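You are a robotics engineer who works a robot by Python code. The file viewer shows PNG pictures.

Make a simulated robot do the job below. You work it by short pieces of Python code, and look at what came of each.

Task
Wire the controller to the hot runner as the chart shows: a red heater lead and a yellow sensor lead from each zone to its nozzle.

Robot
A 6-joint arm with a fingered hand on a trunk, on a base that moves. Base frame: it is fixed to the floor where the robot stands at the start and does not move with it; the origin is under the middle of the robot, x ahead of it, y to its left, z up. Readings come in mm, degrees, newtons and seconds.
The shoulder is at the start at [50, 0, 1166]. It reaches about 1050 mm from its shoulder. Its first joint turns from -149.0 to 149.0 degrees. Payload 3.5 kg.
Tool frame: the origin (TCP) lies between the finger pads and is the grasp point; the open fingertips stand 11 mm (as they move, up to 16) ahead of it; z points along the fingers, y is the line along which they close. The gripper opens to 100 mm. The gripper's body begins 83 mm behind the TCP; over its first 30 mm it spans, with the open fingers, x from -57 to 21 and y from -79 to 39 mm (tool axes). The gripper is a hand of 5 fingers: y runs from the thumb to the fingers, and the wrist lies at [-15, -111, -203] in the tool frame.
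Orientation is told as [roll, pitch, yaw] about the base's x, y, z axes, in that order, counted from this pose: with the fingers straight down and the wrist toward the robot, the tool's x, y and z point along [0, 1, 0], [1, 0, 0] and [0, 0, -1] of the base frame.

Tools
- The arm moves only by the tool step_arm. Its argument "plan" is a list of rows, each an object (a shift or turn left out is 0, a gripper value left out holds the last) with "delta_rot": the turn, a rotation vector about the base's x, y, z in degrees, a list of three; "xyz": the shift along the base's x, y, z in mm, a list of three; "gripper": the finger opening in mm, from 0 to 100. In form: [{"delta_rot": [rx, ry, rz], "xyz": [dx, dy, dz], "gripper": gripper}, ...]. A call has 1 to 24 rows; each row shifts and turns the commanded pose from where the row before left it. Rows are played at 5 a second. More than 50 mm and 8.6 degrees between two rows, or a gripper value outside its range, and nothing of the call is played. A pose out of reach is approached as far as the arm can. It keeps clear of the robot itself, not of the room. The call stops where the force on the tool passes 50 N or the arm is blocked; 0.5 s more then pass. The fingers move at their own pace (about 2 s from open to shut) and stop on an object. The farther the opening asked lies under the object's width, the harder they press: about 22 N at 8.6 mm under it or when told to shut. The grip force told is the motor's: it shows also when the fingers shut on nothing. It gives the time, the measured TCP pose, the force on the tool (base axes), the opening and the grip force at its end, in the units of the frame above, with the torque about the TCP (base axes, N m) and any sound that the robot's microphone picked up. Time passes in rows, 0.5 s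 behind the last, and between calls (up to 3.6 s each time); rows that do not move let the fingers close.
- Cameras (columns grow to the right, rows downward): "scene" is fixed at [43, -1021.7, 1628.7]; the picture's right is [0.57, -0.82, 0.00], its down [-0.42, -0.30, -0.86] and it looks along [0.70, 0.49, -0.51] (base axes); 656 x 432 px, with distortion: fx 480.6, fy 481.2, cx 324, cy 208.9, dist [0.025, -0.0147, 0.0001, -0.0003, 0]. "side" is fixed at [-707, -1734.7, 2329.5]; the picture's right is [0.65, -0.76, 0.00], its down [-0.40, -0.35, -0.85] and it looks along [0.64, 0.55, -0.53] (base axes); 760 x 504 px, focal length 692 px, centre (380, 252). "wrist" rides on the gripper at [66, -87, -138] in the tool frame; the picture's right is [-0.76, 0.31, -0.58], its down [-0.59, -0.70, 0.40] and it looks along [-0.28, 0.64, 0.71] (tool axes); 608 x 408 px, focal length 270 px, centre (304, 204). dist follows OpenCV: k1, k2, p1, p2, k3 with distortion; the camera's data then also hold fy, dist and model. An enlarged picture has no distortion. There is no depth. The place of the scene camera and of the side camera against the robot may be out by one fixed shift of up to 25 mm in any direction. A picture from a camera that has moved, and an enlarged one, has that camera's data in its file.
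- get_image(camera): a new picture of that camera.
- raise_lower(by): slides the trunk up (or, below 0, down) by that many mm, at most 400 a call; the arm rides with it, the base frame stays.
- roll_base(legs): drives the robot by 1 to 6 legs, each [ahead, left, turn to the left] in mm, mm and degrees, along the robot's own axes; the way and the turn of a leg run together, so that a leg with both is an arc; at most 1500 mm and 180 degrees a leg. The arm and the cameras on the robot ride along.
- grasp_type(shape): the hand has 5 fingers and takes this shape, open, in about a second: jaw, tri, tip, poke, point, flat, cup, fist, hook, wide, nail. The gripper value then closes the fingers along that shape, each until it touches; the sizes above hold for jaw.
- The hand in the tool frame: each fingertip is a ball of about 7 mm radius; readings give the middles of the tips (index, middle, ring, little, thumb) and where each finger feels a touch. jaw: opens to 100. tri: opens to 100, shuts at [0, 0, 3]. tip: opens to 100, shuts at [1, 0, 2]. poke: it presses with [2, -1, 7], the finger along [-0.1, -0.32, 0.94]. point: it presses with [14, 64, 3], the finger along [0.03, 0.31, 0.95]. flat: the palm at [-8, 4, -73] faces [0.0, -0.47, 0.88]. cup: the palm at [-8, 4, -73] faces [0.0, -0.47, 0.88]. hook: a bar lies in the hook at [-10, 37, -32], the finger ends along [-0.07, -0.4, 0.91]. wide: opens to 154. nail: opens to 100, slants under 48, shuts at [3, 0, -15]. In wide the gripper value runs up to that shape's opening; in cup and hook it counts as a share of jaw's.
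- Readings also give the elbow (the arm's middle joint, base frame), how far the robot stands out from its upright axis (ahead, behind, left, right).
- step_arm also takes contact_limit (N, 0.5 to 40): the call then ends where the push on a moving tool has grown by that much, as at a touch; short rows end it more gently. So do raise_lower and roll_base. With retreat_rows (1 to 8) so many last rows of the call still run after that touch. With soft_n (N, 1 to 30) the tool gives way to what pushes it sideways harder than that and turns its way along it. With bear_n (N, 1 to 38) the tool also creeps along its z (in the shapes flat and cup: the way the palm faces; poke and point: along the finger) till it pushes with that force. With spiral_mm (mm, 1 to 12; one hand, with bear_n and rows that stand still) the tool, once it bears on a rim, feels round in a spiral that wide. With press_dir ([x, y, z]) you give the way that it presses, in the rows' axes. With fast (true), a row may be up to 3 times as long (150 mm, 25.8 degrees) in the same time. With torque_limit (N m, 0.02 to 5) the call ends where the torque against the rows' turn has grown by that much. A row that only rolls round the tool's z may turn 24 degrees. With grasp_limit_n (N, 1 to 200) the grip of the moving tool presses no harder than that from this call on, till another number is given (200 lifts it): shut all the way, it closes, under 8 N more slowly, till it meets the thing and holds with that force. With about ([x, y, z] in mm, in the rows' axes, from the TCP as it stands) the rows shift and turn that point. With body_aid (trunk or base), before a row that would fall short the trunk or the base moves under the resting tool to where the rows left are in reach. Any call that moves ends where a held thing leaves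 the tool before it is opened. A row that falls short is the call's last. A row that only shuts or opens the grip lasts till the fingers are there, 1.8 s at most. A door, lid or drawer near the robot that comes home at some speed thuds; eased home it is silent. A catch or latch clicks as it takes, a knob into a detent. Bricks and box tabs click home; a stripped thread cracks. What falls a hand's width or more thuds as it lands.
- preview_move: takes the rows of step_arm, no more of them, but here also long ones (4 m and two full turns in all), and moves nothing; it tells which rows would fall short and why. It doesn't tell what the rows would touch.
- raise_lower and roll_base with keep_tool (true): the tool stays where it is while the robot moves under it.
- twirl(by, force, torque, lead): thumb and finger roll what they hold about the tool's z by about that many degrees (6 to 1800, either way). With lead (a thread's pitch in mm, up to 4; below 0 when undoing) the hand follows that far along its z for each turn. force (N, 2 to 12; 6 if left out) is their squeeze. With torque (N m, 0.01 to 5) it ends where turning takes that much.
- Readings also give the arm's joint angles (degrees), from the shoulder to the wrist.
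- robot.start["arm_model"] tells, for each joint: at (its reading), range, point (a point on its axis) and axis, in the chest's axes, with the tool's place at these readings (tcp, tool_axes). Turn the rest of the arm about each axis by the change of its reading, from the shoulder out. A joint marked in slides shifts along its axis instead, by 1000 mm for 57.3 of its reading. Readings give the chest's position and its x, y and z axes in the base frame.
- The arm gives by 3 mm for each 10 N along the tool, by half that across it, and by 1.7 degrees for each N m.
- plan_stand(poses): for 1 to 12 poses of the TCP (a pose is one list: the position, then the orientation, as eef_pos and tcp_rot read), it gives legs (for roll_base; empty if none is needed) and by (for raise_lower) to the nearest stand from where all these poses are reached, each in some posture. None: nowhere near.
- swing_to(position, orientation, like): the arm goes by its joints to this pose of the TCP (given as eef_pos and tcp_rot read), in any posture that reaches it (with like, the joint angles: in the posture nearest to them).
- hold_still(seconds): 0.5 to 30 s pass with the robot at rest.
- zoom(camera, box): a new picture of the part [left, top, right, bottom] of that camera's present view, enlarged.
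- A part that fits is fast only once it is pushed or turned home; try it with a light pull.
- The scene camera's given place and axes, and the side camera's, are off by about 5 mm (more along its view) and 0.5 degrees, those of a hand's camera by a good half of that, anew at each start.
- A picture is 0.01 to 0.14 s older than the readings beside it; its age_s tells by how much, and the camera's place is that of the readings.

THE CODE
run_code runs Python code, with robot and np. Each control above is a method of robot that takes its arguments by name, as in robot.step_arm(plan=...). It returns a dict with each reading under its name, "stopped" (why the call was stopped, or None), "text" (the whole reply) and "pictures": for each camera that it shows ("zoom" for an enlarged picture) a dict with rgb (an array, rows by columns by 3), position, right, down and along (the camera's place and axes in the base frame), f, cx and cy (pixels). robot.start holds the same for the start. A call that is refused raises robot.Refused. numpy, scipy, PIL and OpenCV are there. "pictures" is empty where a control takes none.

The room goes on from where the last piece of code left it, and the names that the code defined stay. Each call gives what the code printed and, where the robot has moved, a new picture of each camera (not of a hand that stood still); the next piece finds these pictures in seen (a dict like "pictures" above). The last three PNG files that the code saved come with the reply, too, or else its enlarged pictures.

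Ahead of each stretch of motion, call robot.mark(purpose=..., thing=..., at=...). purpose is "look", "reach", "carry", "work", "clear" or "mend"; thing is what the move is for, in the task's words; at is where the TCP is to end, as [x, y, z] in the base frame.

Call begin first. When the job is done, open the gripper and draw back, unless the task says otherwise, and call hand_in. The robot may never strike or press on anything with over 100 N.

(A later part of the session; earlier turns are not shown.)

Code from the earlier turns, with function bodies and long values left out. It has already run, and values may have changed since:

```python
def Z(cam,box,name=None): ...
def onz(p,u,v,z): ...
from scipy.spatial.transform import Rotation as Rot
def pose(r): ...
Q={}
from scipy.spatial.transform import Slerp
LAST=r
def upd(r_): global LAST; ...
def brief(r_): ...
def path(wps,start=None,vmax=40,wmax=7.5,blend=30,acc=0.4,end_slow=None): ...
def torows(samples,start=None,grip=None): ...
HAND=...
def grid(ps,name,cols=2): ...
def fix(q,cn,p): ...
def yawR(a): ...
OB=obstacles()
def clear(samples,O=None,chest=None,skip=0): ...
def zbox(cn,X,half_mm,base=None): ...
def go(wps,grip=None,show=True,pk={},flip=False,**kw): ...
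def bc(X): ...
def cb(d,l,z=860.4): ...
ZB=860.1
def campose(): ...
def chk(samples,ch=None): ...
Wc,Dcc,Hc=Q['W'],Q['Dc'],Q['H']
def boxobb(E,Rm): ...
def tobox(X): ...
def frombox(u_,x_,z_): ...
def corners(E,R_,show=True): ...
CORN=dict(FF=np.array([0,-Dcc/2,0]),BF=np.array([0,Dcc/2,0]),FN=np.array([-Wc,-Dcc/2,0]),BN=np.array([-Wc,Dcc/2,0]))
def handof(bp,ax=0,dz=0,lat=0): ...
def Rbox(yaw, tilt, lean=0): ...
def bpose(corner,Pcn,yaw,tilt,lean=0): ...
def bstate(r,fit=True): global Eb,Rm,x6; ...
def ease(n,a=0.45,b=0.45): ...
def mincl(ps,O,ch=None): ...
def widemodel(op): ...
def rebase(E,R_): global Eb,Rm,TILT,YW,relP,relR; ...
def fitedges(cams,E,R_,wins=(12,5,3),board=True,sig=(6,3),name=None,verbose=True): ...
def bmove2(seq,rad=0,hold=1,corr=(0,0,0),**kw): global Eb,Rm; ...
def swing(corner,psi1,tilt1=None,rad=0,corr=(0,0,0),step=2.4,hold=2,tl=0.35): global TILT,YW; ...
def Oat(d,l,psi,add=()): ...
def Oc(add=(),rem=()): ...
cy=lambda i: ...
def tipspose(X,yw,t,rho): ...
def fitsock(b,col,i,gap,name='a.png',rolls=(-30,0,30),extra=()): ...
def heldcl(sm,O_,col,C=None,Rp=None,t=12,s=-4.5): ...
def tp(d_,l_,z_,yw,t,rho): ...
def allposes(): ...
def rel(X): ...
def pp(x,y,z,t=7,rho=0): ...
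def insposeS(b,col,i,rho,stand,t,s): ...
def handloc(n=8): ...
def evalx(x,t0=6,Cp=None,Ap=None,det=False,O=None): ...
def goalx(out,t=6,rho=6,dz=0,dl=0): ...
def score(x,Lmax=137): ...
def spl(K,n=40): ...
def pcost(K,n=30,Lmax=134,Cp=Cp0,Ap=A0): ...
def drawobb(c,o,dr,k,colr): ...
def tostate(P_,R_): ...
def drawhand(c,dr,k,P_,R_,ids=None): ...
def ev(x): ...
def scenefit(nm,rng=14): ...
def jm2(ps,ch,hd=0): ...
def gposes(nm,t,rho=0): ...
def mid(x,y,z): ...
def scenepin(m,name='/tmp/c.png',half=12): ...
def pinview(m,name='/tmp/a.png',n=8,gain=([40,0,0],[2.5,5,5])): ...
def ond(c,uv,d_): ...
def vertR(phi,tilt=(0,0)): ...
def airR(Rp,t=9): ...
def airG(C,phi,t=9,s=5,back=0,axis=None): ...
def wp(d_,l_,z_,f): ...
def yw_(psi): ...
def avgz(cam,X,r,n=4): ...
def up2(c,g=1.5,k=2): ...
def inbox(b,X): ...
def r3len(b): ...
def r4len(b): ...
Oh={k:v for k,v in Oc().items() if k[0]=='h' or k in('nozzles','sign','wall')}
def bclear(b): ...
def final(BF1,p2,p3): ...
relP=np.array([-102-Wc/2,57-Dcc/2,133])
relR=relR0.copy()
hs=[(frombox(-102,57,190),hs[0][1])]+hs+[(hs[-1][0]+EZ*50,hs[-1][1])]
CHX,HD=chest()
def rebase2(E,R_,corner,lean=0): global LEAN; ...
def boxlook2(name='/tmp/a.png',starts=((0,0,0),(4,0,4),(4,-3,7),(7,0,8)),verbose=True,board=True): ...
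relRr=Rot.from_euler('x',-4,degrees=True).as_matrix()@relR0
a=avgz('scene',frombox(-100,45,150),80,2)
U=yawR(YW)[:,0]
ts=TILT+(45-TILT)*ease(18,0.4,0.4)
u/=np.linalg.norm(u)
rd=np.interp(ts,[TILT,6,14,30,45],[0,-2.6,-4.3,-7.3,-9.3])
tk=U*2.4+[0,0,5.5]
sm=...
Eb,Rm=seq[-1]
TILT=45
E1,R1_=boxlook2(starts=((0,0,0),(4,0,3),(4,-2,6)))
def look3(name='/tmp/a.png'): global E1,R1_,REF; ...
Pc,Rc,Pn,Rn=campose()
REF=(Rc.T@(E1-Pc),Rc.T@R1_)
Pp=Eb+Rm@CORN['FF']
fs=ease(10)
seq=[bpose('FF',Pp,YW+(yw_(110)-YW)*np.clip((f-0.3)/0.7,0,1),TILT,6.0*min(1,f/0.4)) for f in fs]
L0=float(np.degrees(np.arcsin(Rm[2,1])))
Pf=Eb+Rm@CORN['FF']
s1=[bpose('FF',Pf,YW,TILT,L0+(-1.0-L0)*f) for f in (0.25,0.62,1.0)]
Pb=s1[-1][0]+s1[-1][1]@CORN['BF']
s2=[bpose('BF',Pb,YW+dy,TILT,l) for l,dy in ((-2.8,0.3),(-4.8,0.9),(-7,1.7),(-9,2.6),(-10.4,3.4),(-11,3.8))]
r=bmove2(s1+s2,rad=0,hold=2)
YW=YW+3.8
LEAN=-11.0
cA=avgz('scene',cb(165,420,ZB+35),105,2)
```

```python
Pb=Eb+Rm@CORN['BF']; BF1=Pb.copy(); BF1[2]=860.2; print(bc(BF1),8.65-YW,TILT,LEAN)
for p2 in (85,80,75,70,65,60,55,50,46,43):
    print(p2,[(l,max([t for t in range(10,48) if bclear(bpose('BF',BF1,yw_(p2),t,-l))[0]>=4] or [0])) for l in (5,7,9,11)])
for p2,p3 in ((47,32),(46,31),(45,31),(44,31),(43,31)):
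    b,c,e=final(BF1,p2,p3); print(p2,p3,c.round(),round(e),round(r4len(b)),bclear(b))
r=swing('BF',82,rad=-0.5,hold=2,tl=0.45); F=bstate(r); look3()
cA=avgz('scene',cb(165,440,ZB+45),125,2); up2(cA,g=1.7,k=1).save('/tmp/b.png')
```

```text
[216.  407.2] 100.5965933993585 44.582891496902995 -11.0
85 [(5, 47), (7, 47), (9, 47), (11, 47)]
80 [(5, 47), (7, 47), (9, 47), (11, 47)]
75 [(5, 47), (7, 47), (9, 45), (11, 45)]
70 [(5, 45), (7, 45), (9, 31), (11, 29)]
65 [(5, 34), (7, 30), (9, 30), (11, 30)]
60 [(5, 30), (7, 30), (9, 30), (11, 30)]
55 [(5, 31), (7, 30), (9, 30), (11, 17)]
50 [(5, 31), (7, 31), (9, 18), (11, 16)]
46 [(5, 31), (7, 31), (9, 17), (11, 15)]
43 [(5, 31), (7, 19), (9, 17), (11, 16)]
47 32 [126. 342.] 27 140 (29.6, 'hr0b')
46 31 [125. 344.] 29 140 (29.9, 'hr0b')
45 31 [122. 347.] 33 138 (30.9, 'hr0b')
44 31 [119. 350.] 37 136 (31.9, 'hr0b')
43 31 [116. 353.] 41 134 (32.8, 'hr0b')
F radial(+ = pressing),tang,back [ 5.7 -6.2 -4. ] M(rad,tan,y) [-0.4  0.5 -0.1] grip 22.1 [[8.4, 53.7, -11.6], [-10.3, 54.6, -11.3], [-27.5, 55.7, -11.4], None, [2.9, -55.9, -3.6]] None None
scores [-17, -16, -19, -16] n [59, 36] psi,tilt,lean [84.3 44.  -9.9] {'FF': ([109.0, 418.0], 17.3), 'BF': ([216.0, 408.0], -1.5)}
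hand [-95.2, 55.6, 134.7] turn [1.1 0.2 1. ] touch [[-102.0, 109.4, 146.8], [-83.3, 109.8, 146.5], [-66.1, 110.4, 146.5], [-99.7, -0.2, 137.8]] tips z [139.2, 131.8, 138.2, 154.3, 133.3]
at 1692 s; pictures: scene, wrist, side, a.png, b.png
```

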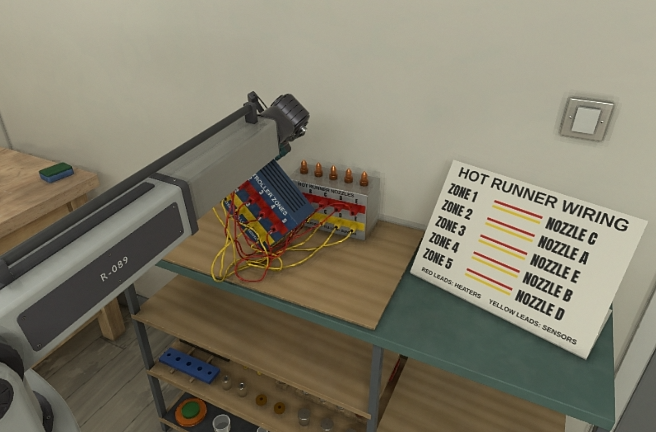

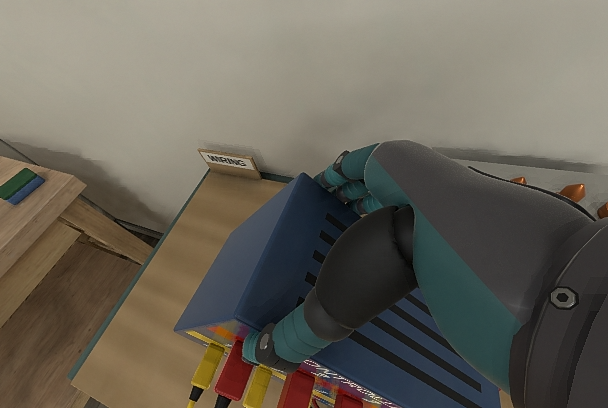

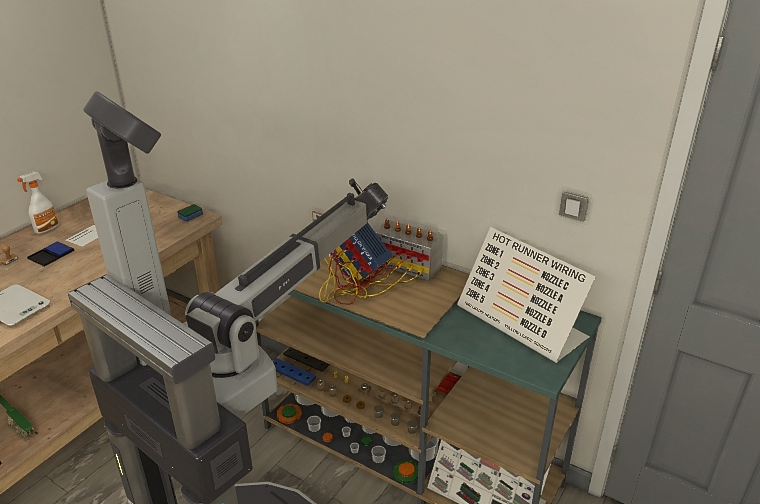

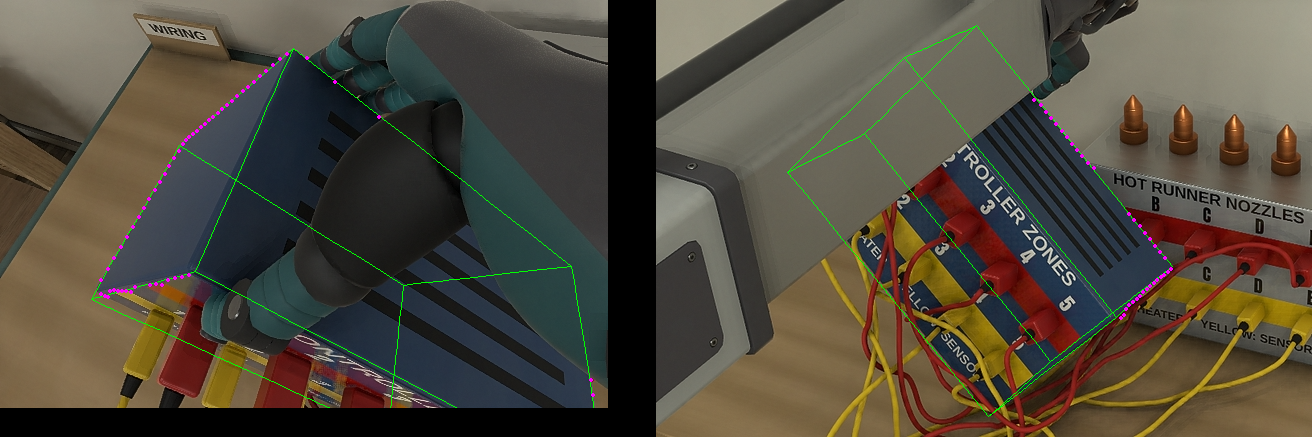

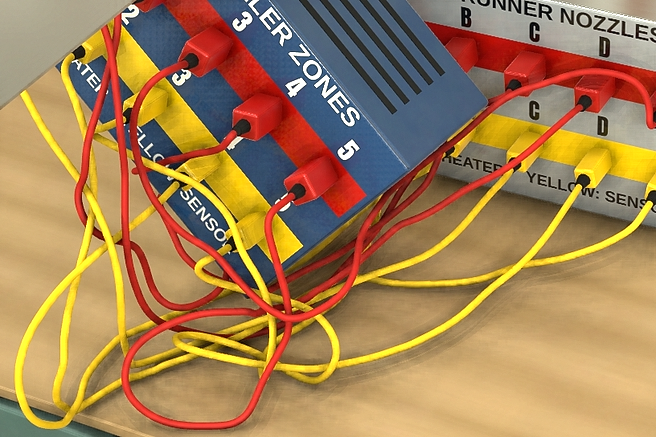

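```python
def swing2(psi1,tilt1,lean1,ft=1.0,rad=0,n=None,hold=2,tl=0.6):
    global YW,TILT,LEAN
    Pp=Eb+Rm@CORN['BF']; y1=yw_(psi1); n=n or int(np.ceil(max(abs(y1-YW)/2.4,abs(tilt1-TILT)/2.2/ft)))+1
    seq=[bpose('BF',Pp,YW+(y1-YW)*f,TILT+(tilt1-TILT)*min(1,f/ft),LEAN+(lean1-LEAN)*f) for f in ease(n)]
    print('model clearance',min(bclear(b) for b in seq),'joints',jm2([handof(b) for b in seq],CHX,HD),mincl([handof(b) for b in seq],Oh))
    r=bmove2(seq,rad=rad,hold=hold,**({'torque_limit':tl} if tl else {})); YW,TILT,LEAN=y1,tilt1,lean1; return r
r=swing2(64,30,-11,ft=0.7); F=bstate(r); look3()
cA=avgz('scene',cb(165,450,ZB+55),135,2); up2(cA,g=1.7,k=1).save('/tmp/b.png'); print(bclear((E1,R1_)))
```

```text
model clearance (0.4, 'hr1b') joints 22 (40, '', 0)
F radial(+ = pressing),tang,back [  2.4 -12.1  -2.7] M(rad,tan,y) [-0.7  0.4 -0.2] grip 22.2 [[8.5, 54.3, -9.8], [-10.5, 53.9, -11.3], [-27.3, 53.8, -11.3], None, [4.7, -55.7, -3.4]] None None
scores [-20, -21, -17, -20] n [62, 40] psi,tilt,lean [67.8 27.7 -8.8] {'FF': ([116.0, 452.0], 15.0), 'BF': ([215.0, 412.0], -1.7)}
hand [-93.6, 56.0, 136.6] turn [ 1.  -1.2 -1. ] touch [[-101.3, 110.5, 146.2], [-82.3, 109.9, 147.2], [-65.5, 109.6, 146.8], [-98.8, 0.4, 140.6]] tips z [139.3, 132.5, 138.5, 154.4, 134.8]
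(6.1, 'hr1b')
at 1696 s; pictures: scene, wrist, side, a.png, b.png
```

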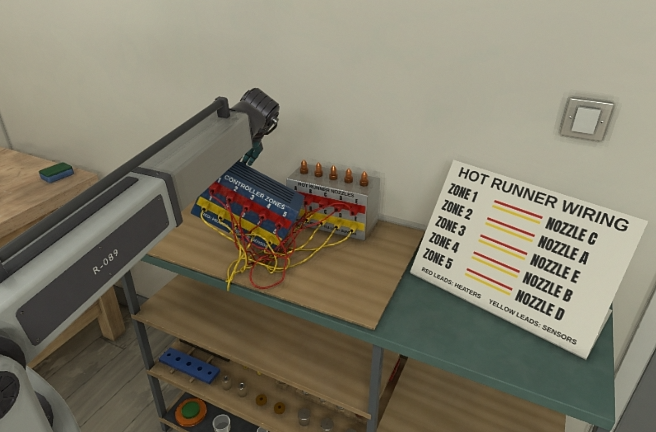

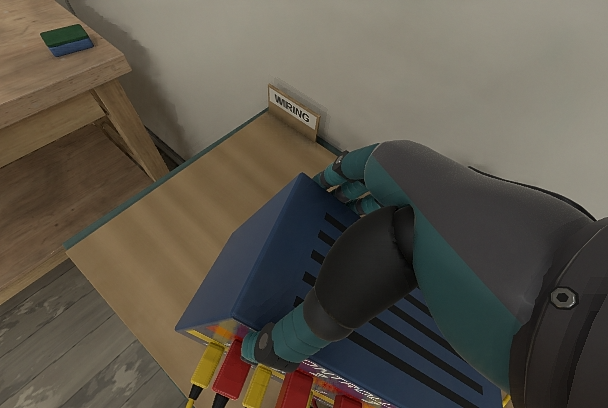

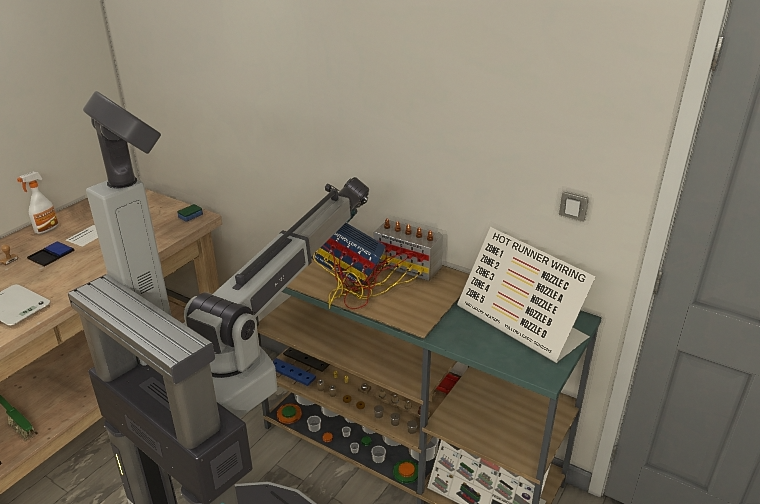

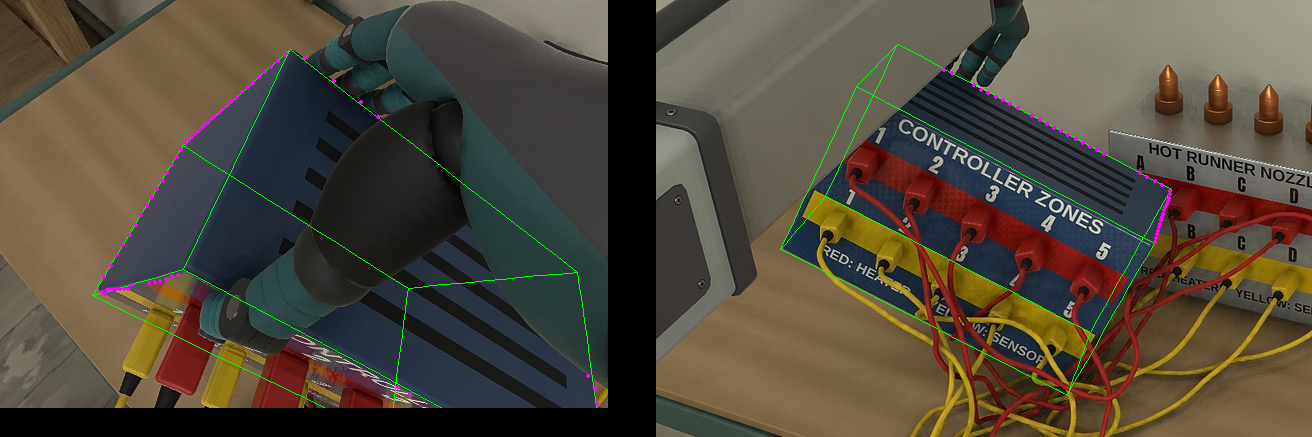

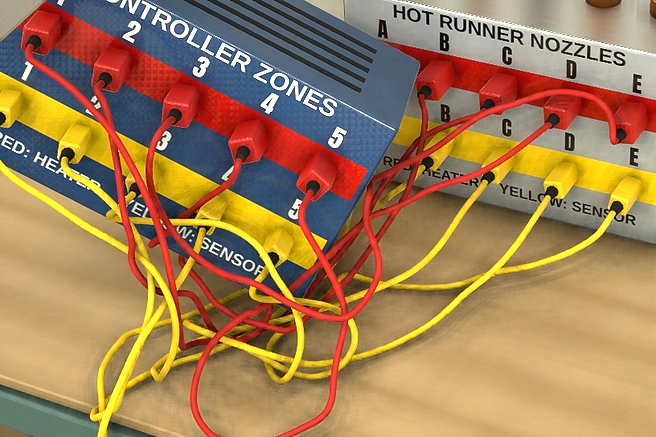

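```python
r=swing2(42.5,30.5,-9.2,rad=-1.0,hold=1,tl=0.5); F=bstate(r); look3()
cA=avgz('scene',cb(150,450,ZB+55),145,2); up2(cA,g=1.7,k=1).save('/tmp/b.png'); print(bclear((E1,R1_)))
```

```text
model clearance (-2.9, 'hr0b') joints 21 (40, '', 0)
F radial(+ = pressing),tang,back [0.4 1.  0.2] M(rad,tan,y) [-0. -0. -0.] grip 22.4 None stopped in row 9: the held thing left the tool; the commanded pose is now the measured one None
Traceback (most recent call last):
  File "code815", line 1, in <module>
    r=swing2(42.5,30.5,-9.2,rad=-1.0,hold=1,tl=0.5); F=bstate(r); look3()
  File "code814", line 6, in swing2
    r=bmove2(seq,rad=rad,hold=hold,**({'torque_limit':tl} if tl else {})); YW,TILT,LEAN=y1,tilt1,lean1; return r
  File "code559", line 9, in bmove2
    if r['stopped']: bstate(r); raise RuntimeError(r['stopped'])
                                ^^^^^^^^^^^^^^^^^^^^^^^^^^^^^^^^
RuntimeError: stopped in row 9: the held thing left the tool; the commanded pose is now the measured one
at 1698 s; pictures: scene, wrist, side
```

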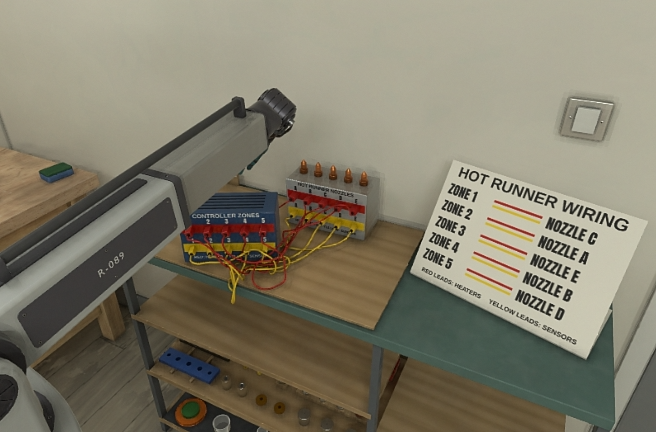

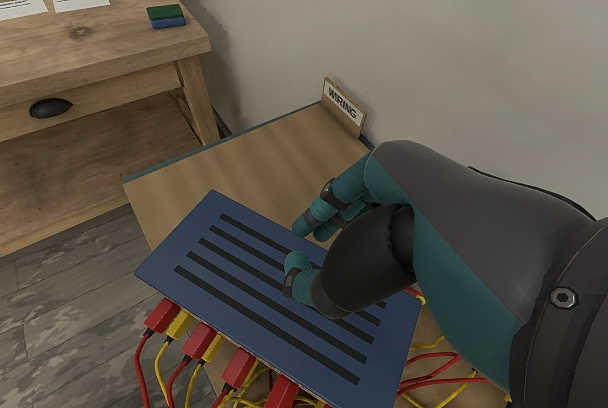

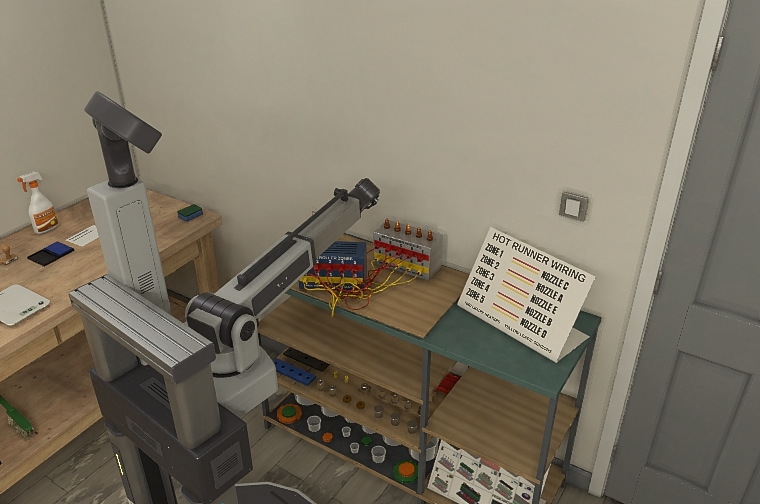

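```python
print(LAST['text'][-600:])
cA=avgz('scene',cb(130,430,ZB+60),190,3); up2(cA,g=1.5,k=2).save('/tmp/b.png')
cw=fix(Q,'wrist',robot.get_image(camera='wrist')['pictures']['wrist'])
for nm,uv in (('top NB',(213,190)),('top NF',(135,272)),('top BF',(421,297))):
    print(nm,bc(onz(cw,*uv,ZB+146)).round())
cH=avgz('scene',cb(260,500,ZB+70),135,3); up2(cH,g=1.5,k=2).save('/tmp/c.png')
```

```text
gertips: [[5.8, 21.6, 4.3], [-10.5, 27.7, 2.3], [-27.0, 50.2, 2.6], [-43.1, 51.0, -18.7], [1.6, -8.9, -2.1]]
joint angles: [-8.8, 94.8, 0.0, 13.8, 37.1, -85.2, -24.3]
elbow: [710.8, -387.0, 1263.6]
joints allow a turn about the tool's z of: [110.0, -30.0]
trunk travel left (down, up): [-705.0, 5.0]
robot x, y, heading: [50.1, -488.1, 0.9]
stands out: [824.0, 347.0, 318.0, 319.0]
chest position: [49.7, -487.0, 1208.8]
chest axes: [[0.9999, 0.0108, 0.0004], [-0.0108, 0.9999, -0.001], [-0.0004, 0.001, 1.0]]
stopped in row 9: the held thing left the tool; the commanded pose is now the measured one
top NB [106. 201.]
top NF [ 12. 247.]
top BF [217. 405.]
at 1698 s; pictures: b.png, c.png
```

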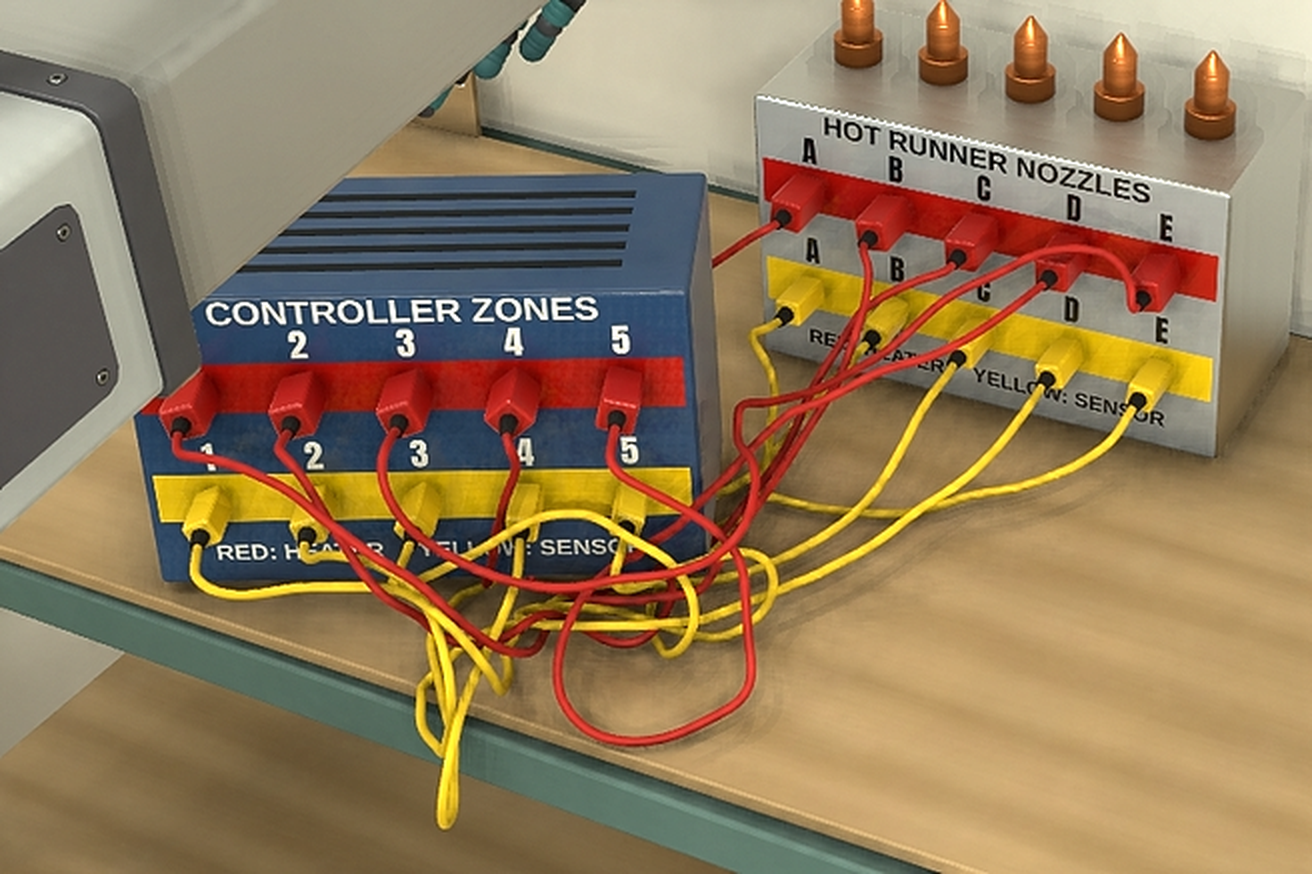

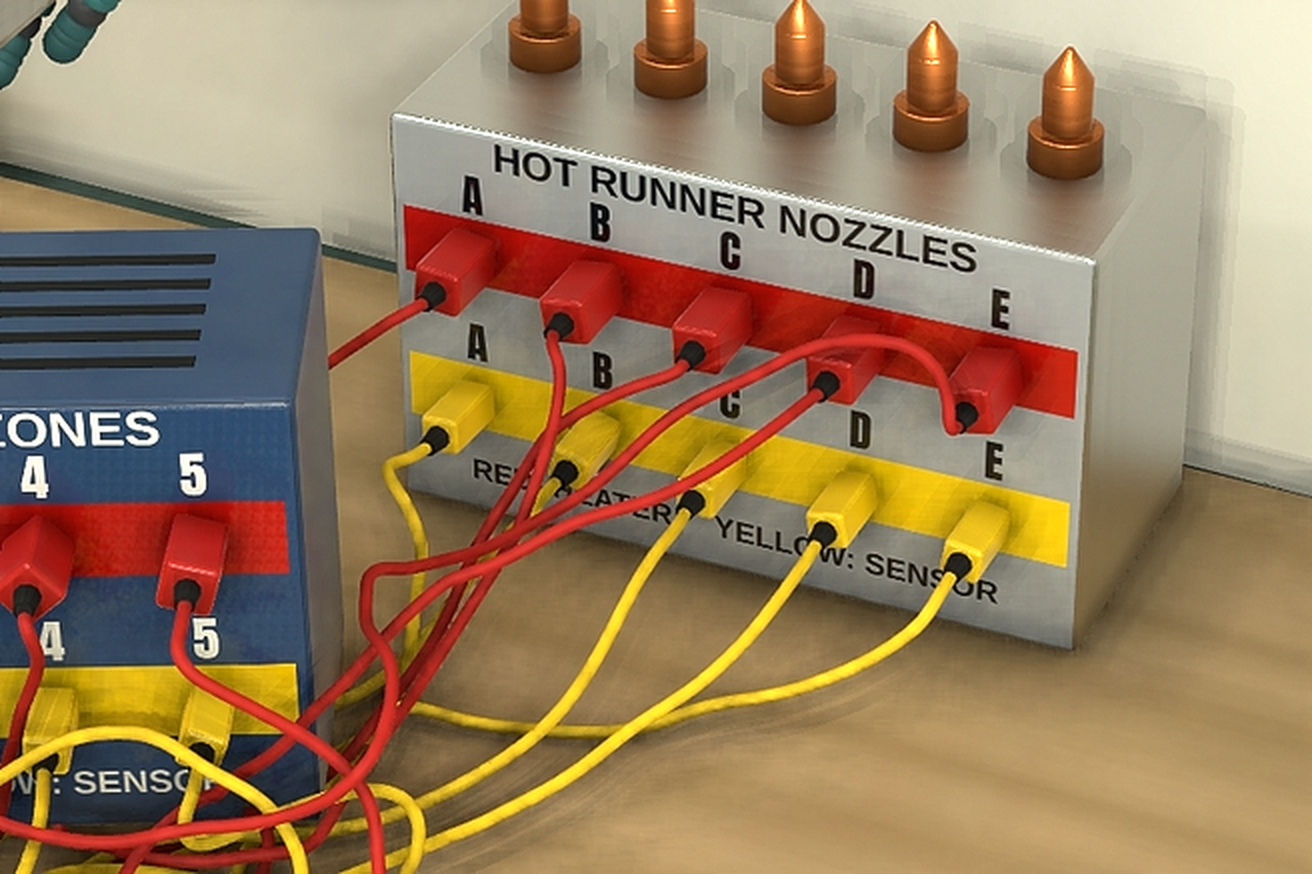

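```python
E0,R0b=bpose('BF',cb(216,407,861.5),yw_(62),0,0)
cs=fix(Q,'scene',zbox('scene',E0+R0b@[-Wc/2,0,Hc/2],165)); cw=fix(Q,'wrist',Z('wrist',[110,140,510,408]))
E1,R1_=fitedges([cw,cs],E0,R0b,name='/tmp/a.png',wins=(14,8,4,3),sig=(10,4)); corners(E1,R1_)
Eb,Rm=E1,R1_; OB['c']=boxobb(Eb,Rm); STAND=(Eb,Rm); print('r4',r4len((Eb,Rm)),'r3',r3len((Eb,Rm)),bc(Eb+Rm@[-Wc/2,0,0]))
Pc,Rc,Pn,Rn=campose(); print(tobox(Pc),LAST['grip_width'])
up2(avgz('scene',cb(100,440,ZB+20),95,3),g=1.7,k=2).save('/tmp/b.png')
up2(Z('wrist',[370,260,520,408]),g=1.7,k=2).save('/tmp/c.png')
```

```text
n [83, 37] med 0.3 psi,tilt,lean [62.6 -0.  -3. ] {'FF': ([114.0, 462.0], 4.8), 'BF': ([211.0, 412.0], -0.8)}
{'FF': ([114.0, 462.0], np.float64(4.8)), 'BF': ([211.0, 412.0], np.float64(-0.8)), 'FN': ([4.0, 251.0], np.float64(4.8)), 'BN': ([101.0, 201.0], np.float64(-0.8))}
r4 123.18933036735604 r3 239.56569239372106 [107.5 331.7]
[  8.6  58.8 223.6] 49.1
at 1698 s; pictures: a.png, b.png, c.png
```

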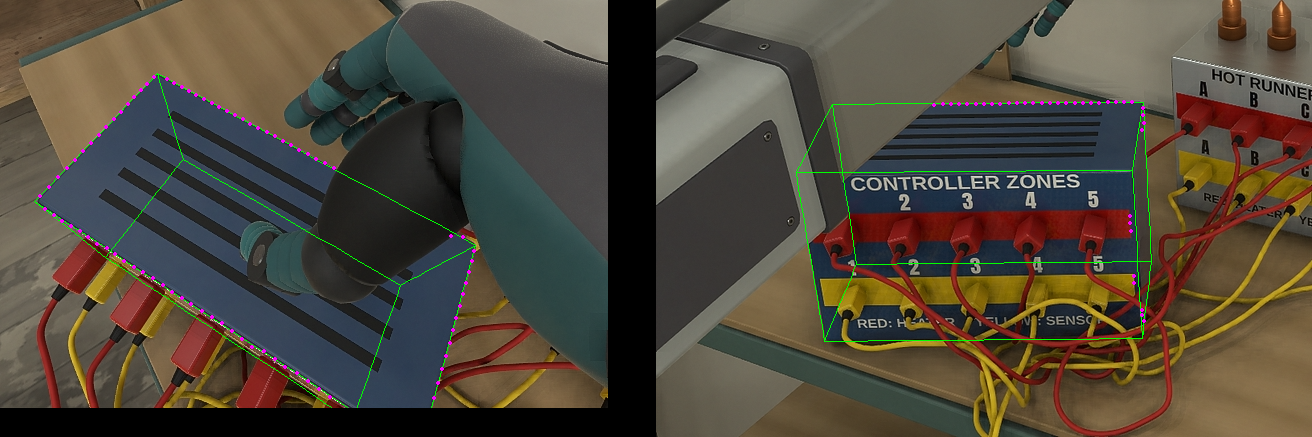

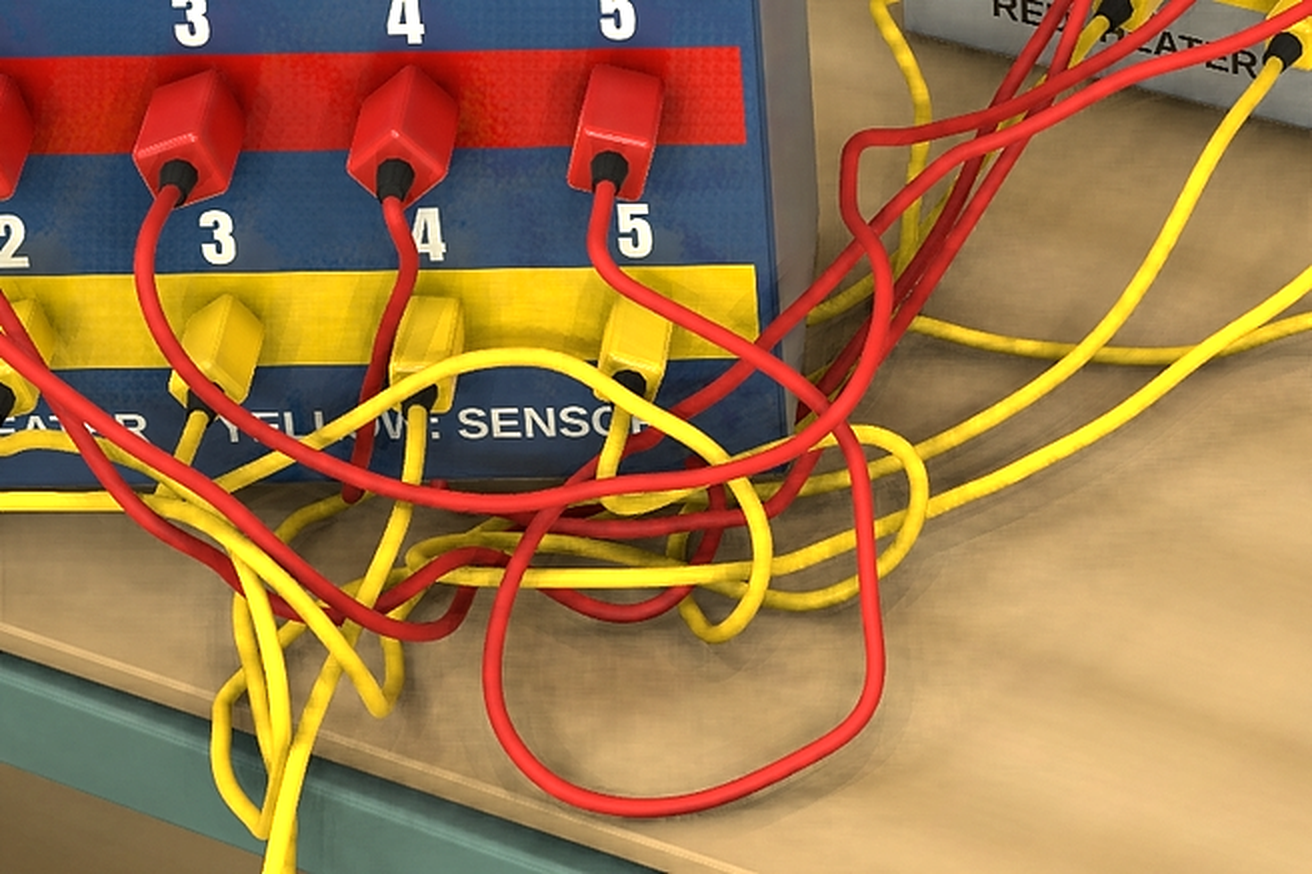

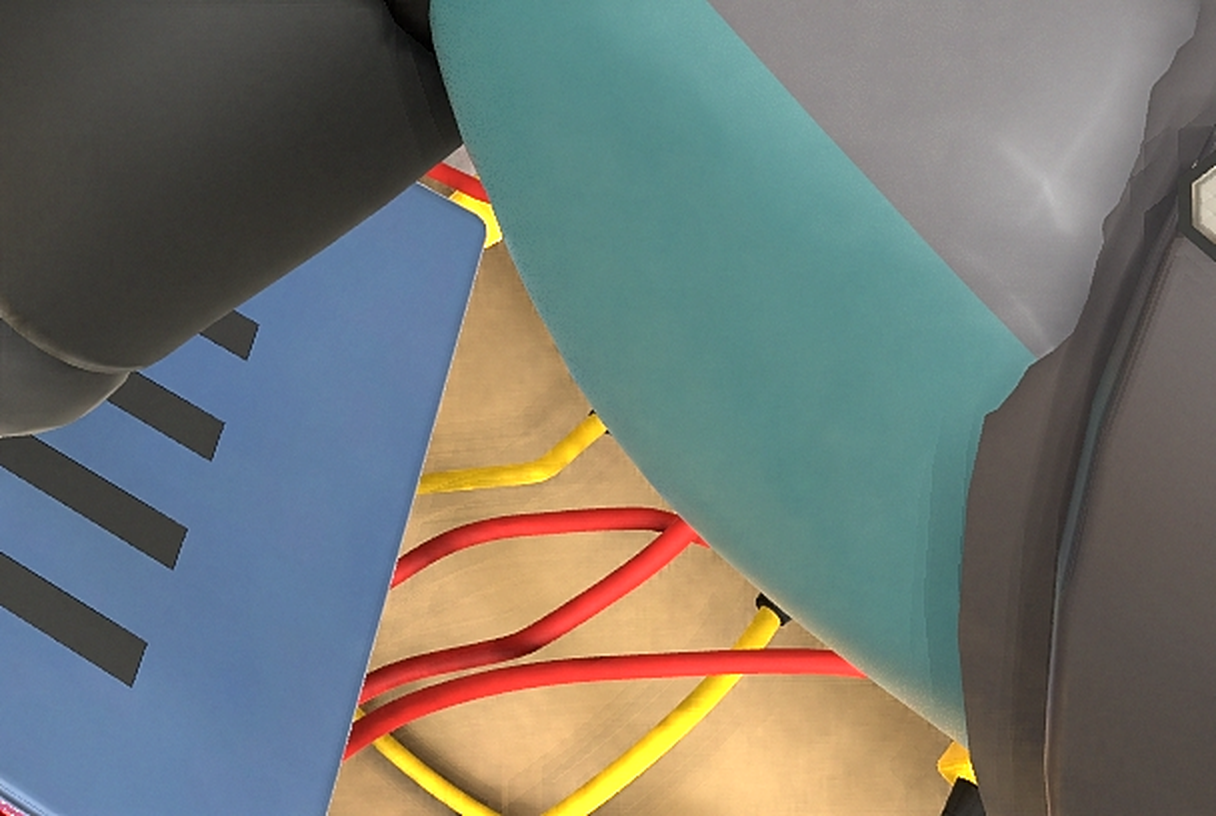

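```python
NB=Eb+Rm@CORN['BN']
for p2 in (48,46,45,44,42):
    b=bpose('BN',NB,yw_(p2),0,-1.5); FFp=b[0]+b[1]@CORN['FF']; b3=bpose('FF',FFp,yw_(32.5),0,-1.5); c=bc(b3[0]+b3[1]@[-Wc/2,0,0])
    print(p2,'r4',round(r4len(b)),bclear(b),'| end r4',round(r4len(b3)),c.round(),round(np.hypot(*(c-[147,326]))),bclear(b3))
HAND[:]=widemodel(128); Rgp=Rm@relRr; Hv=(frombox(86,55.5,182),Rgp); Gp=(frombox(86,55.5,124),Rgp)
P_,R_=pose(LAST); W=[(frombox(55,56,212),Slerp([0,1],Rot.from_matrix([R_,Rgp]))(0.65).as_matrix()),Hv]; pk=dict(vmax=26,wmax=6,blend=15,end_slow=0.3)
sm=path(W,**pk); O_=dict(Oh); O_['c']=OB['c']; print(len(sm),chk(sm+[Gp]),clear(sm,O_),clear([Gp],O_),jm2(sm+[Gp],CHX,HD))
assert not chk(sm) and mincl(sm,O_)[0]>15
robot.mark(purpose='reach',thing='controller (far end)',at=[float(x) for x in Gp[0]])
go(W,126,pk=pk)
cs=fix(Q,'scene',zbox('scene',Eb+Rm@[-Wc/2,0,Hc/2],165)); cw=fix(Q,'wrist',Z('wrist',[20,60,520,395]))
E1,R1_=fitedges([cw,cs],Eb,Rm,name='/tmp/a.png',wins=(8,4,3)); corners(E1,R1_); Pc,Rc,Pn,Rn=campose(); print(tobox(Pc),LAST['grip_width'])
```

```text
48 r4 128 (24.6, 'hr0b') | end r4 143 [108. 341.] 42 (45.1, 'hr0b')
46 r4 132 (23.4, 'hr0b') | end r4 143 [117. 338.] 32 (39.3, 'hr0b')
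45 r4 135 (22.7, 'hr0b') | end r4 144 [121. 336.] 28 (36.5, 'hr0b')
44 r4 137 (21.9, 'hr0b') | end r4 145 [125. 335.] 23 (33.8, 'hr0b')
42 r4 143 (20.1, 'hr0b') | end r4 148 [134. 331.] 14 (28.5, 'hr0b')
7 [] {'c': (32.0, 6, 5)} {'hr0': (32.8, 0, 7), 'hr0b': (29.8, 0, 7), 'c': (6.0, 0, 0)} 26
stopped: None | t: 1700.6 | eef_pos: [823.9, -298.3, 1043.9] | tcp_rot: [0.0, 6.9, 36.2] | force: [0.2, -0.1, -0.6] | moment: [0.02, -0.05, 0.0] | grip_width: 126.3 | grasp_force: 0.1 | fingertips: [[6.7, 67.5, -7.8], [-10.5, 70.1, -5.2], [-28.4, 71.2, -6.9], [-42.8, 63.9, -30.3], [-0.9, -70.9, -3.1]] | joint angles: [-10.1, 94.1, 0.0, 11.4, 13.7, -67.0, -27.8] | joints allow a turn about the tool's z of: [130.0, -40.0]
n [55, 32] med 0.15 psi,tilt,lean [62.5 -0.4 -1.5] {'FF': ([118.0, 463.0], 2.6), 'BF': ([215.0, 413.0], -0.2)}
{'FF': ([118.0, 463.0], np.float64(2.6)), 'BF': ([215.0, 413.0], np.float64(-0.2)), 'FN': ([8.0, 252.0], np.float64(1.0)), 'BN': ([105.0, 202.0], np.float64(-1.8))}
[ 86.3  55.4 181.9] 126.3
at 1701 s; pictures: scene, wrist, side, a.png
```

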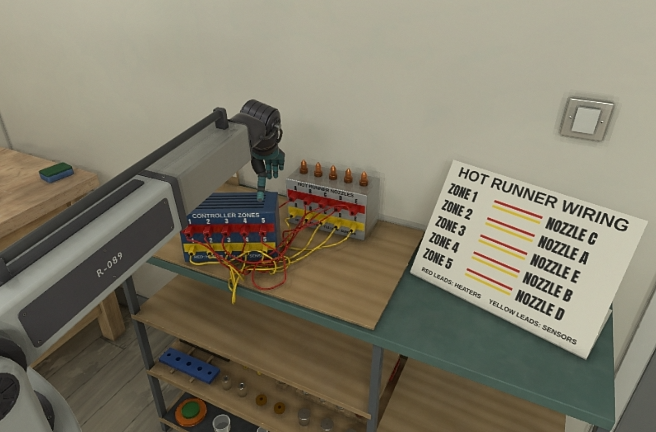

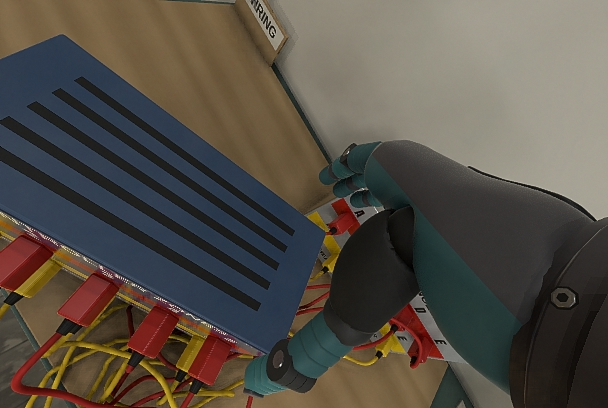

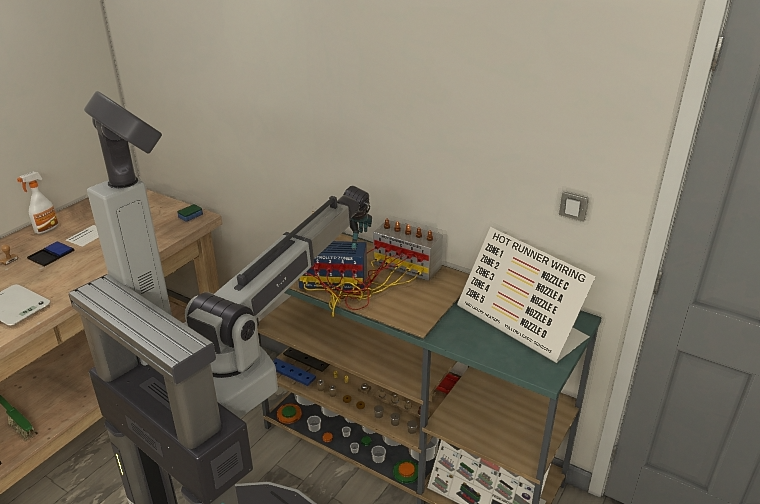

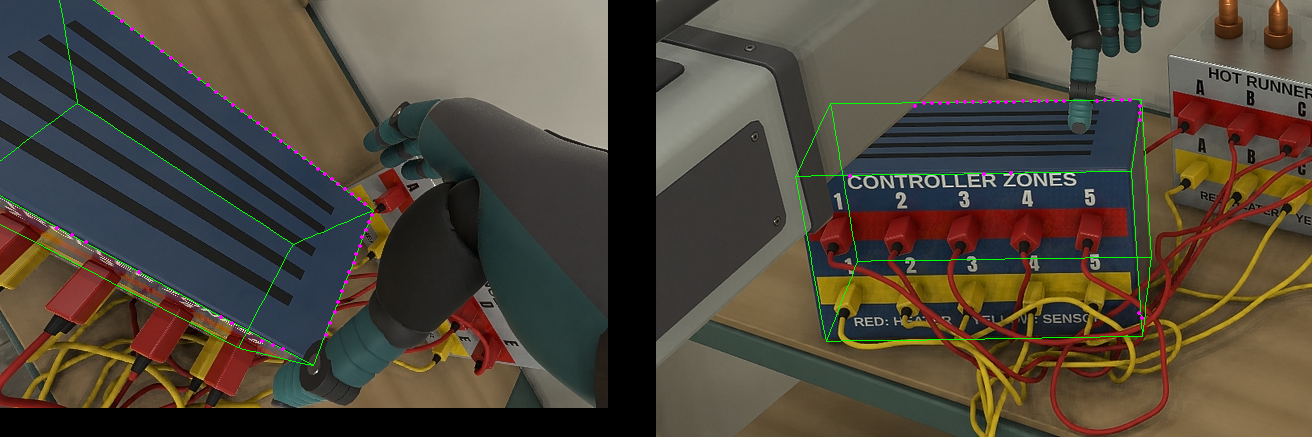

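```python
Tc=E1+R1_@[-Wc/2,0,Hc]; ywb=np.degrees(np.arctan2(R1_[1,1],R1_[0,1]))-90; Rm=Rbox(ywb,-0.3,-2.1); Eb=Tc-Rm@[-Wc/2,0,Hc]; corners(Eb,Rm); OB['c']=boxobb(Eb,Rm)
Rgp=Rm@relRr; Gp=(frombox(86,55.5,123),Rgp)
Pc,Rc,Pn,Rn=campose(); sm=path([(frombox(86,55.5,160),Rgp),Gp],start=(Pc,Rc),vmax=13,blend=8)
r=upd(robot.step_arm(plan=torows(sm,start=(Pc,Rc),grip=123))); brief(r)
Pc,Rc,Pn,Rn=campose(); print(tobox(Pc))
assert not r.get('touch') and np.linalg.norm(r['force'])<3 and abs(tobox(Pc)[1]-55.5)<3
r=upd(robot.step_arm(plan=[{'gripper':60},{},{}],grasp_limit_n=200)); brief(r); HAND[:]=widemodel(109)
Pc,Rc,Pn,Rn=campose(); print('hand',tobox(Pc),[None if t is None else tobox(Pc+Rc@np.array(t)).round(1) for t in r['touch']],[tobox(Pc+Rc@np.array(t)).round(1) for t in r['fingertips']])
a=avgz('scene',frombox(86,45,130),90,2); b=Z('wrist',[200,130,420,278]); grid([np.array(up2(a,1.6,1)),np.array(up2(b,1.6,1))],'/tmp/a.png')
```

```text
{'FF': ([117.0, 464.0], np.float64(3.1)), 'BF': ([213.0, 414.0], np.float64(-0.9)), 'FN': ([7.0, 253.0], np.float64(1.8)), 'BN': ([103.0, 202.0], np.float64(-2.2))}
stopped: None | t: 1702.4 | eef_pos: [822.3, -301.2, 983.9] | tcp_rot: [-0.5, 6.3, 35.6] | force: [0.6, 0.3, 0.8] | moment: [-0.01, -0.02, -0.01] | grip_width: 123.4 | grasp_force: 0.2 | fingertips: [[5.2, 67.8, -7.6], [-10.5, 69.3, -4.4], [-28.5, 68.7, -7.0], [-43.5, 63.9, -28.7], [0.4, -70.3, -2.8]] | touch: [[7.0, 53.7, -28.4], None, None, None, None] | joint angles: [-10.0, 89.0, 0.0, 11.0, 13.9, -61.3, -29.0] | joints allow a turn about the tool's z of: [140.0, -50.0]
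[ 86.6  55.  123.3]
Traceback (most recent call last):
  File "code819", line 6, in <module>
    assert not r.get('touch') and np.linalg.norm(r['force'])<3 and abs(tobox(Pc)[1]-55.5)<3
           ^^^^^^^^^^^^^^^^^^^^^^^^^^^^^^^^^^^^^^^^^^^^^^^^^^^^^^^^^^^^^^^^^^^^^^^^^^^^^^^^
AssertionError
at 1702 s; pictures: scene, wrist, side
```

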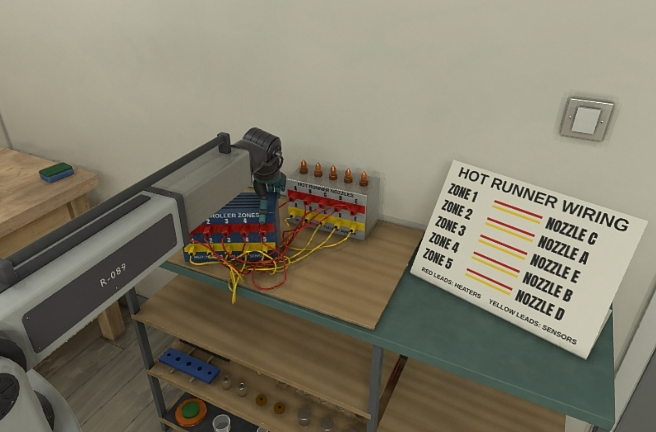

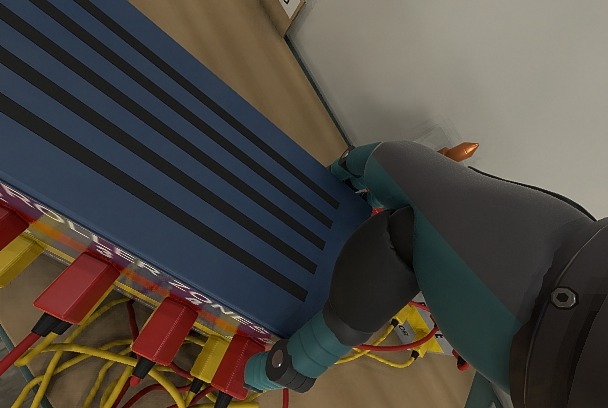

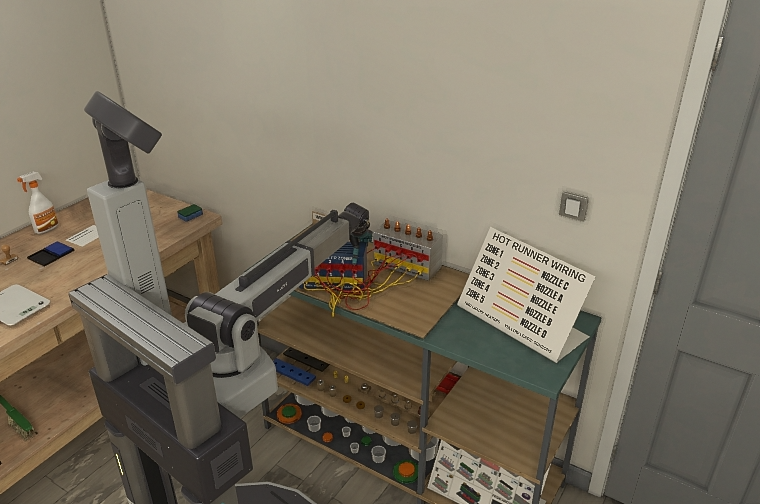

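```python
r=upd(robot.step_arm(plan=[{'gripper':60},{},{}],grasp_limit_n=200)); brief(r); HAND[:]=widemodel(109)
Pc,Rc,Pn,Rn=campose(); print('hand',tobox(Pc),[None if t is None else tobox(Pc+Rc@np.array(t)).round(1) for t in r['touch']],[tobox(Pc+Rc@np.array(t)).round(1) for t in r['fingertips']])
a=avgz('scene',frombox(86,45,130),90,2); b=Z('wrist',[200,130,420,278]); grid([np.array(up2(a,1.6,1)),np.array(up2(b,1.6,1))],'/tmp/a.png')
```

```text
stopped: None | t: 1703.7 | eef_pos: [823.8, -301.3, 985.6] | tcp_rot: [-0.5, 6.3, 36.1] | force: [3.8, 1.9, 2.6] | mean force: [2.22, 1.0, 1.95] | moment: [0.06, 0.06, 0.2] | grip_width: 113.5 | grasp_force: 21.9 | fingertips: [[6.3, 62.3, -4.6], [-11.2, 58.8, 1.8], [-28.2, 65.1, -3.5], [-43.2, 53.9, -21.6], [-0.4, -60.6, 0.2]] | touch: [[6.8, 52.0, -26.1], [-11.4, 54.5, 2.3], [-28.0, 51.6, -26.2], None, [-0.5, -56.3, -3.9]] | joint angles: [-10.0, 89.2, 0.0, 11.1, 14.0, -61.6, -29.3] | joints allow a turn about the tool's z of: [140.0, -50.0]
hand [ 86.5  55.4 124.7] [array([ 79.7, 109.3, 146.8]), array([ 97.9, 109.6, 118.4]), array([114.4, 108.9, 147.1]), None, array([ 86.9,  -0.4, 132.9])] [array([ 80.2, 117.9, 124.6]), array([ 97.7, 113.9, 118.5]), array([114.7, 120.6, 123.4]), array([129.7, 110.8, 142.3]), array([ 86.8,  -5. , 129.1])]
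at 1704 s; pictures: scene, wrist, side, a.png
```

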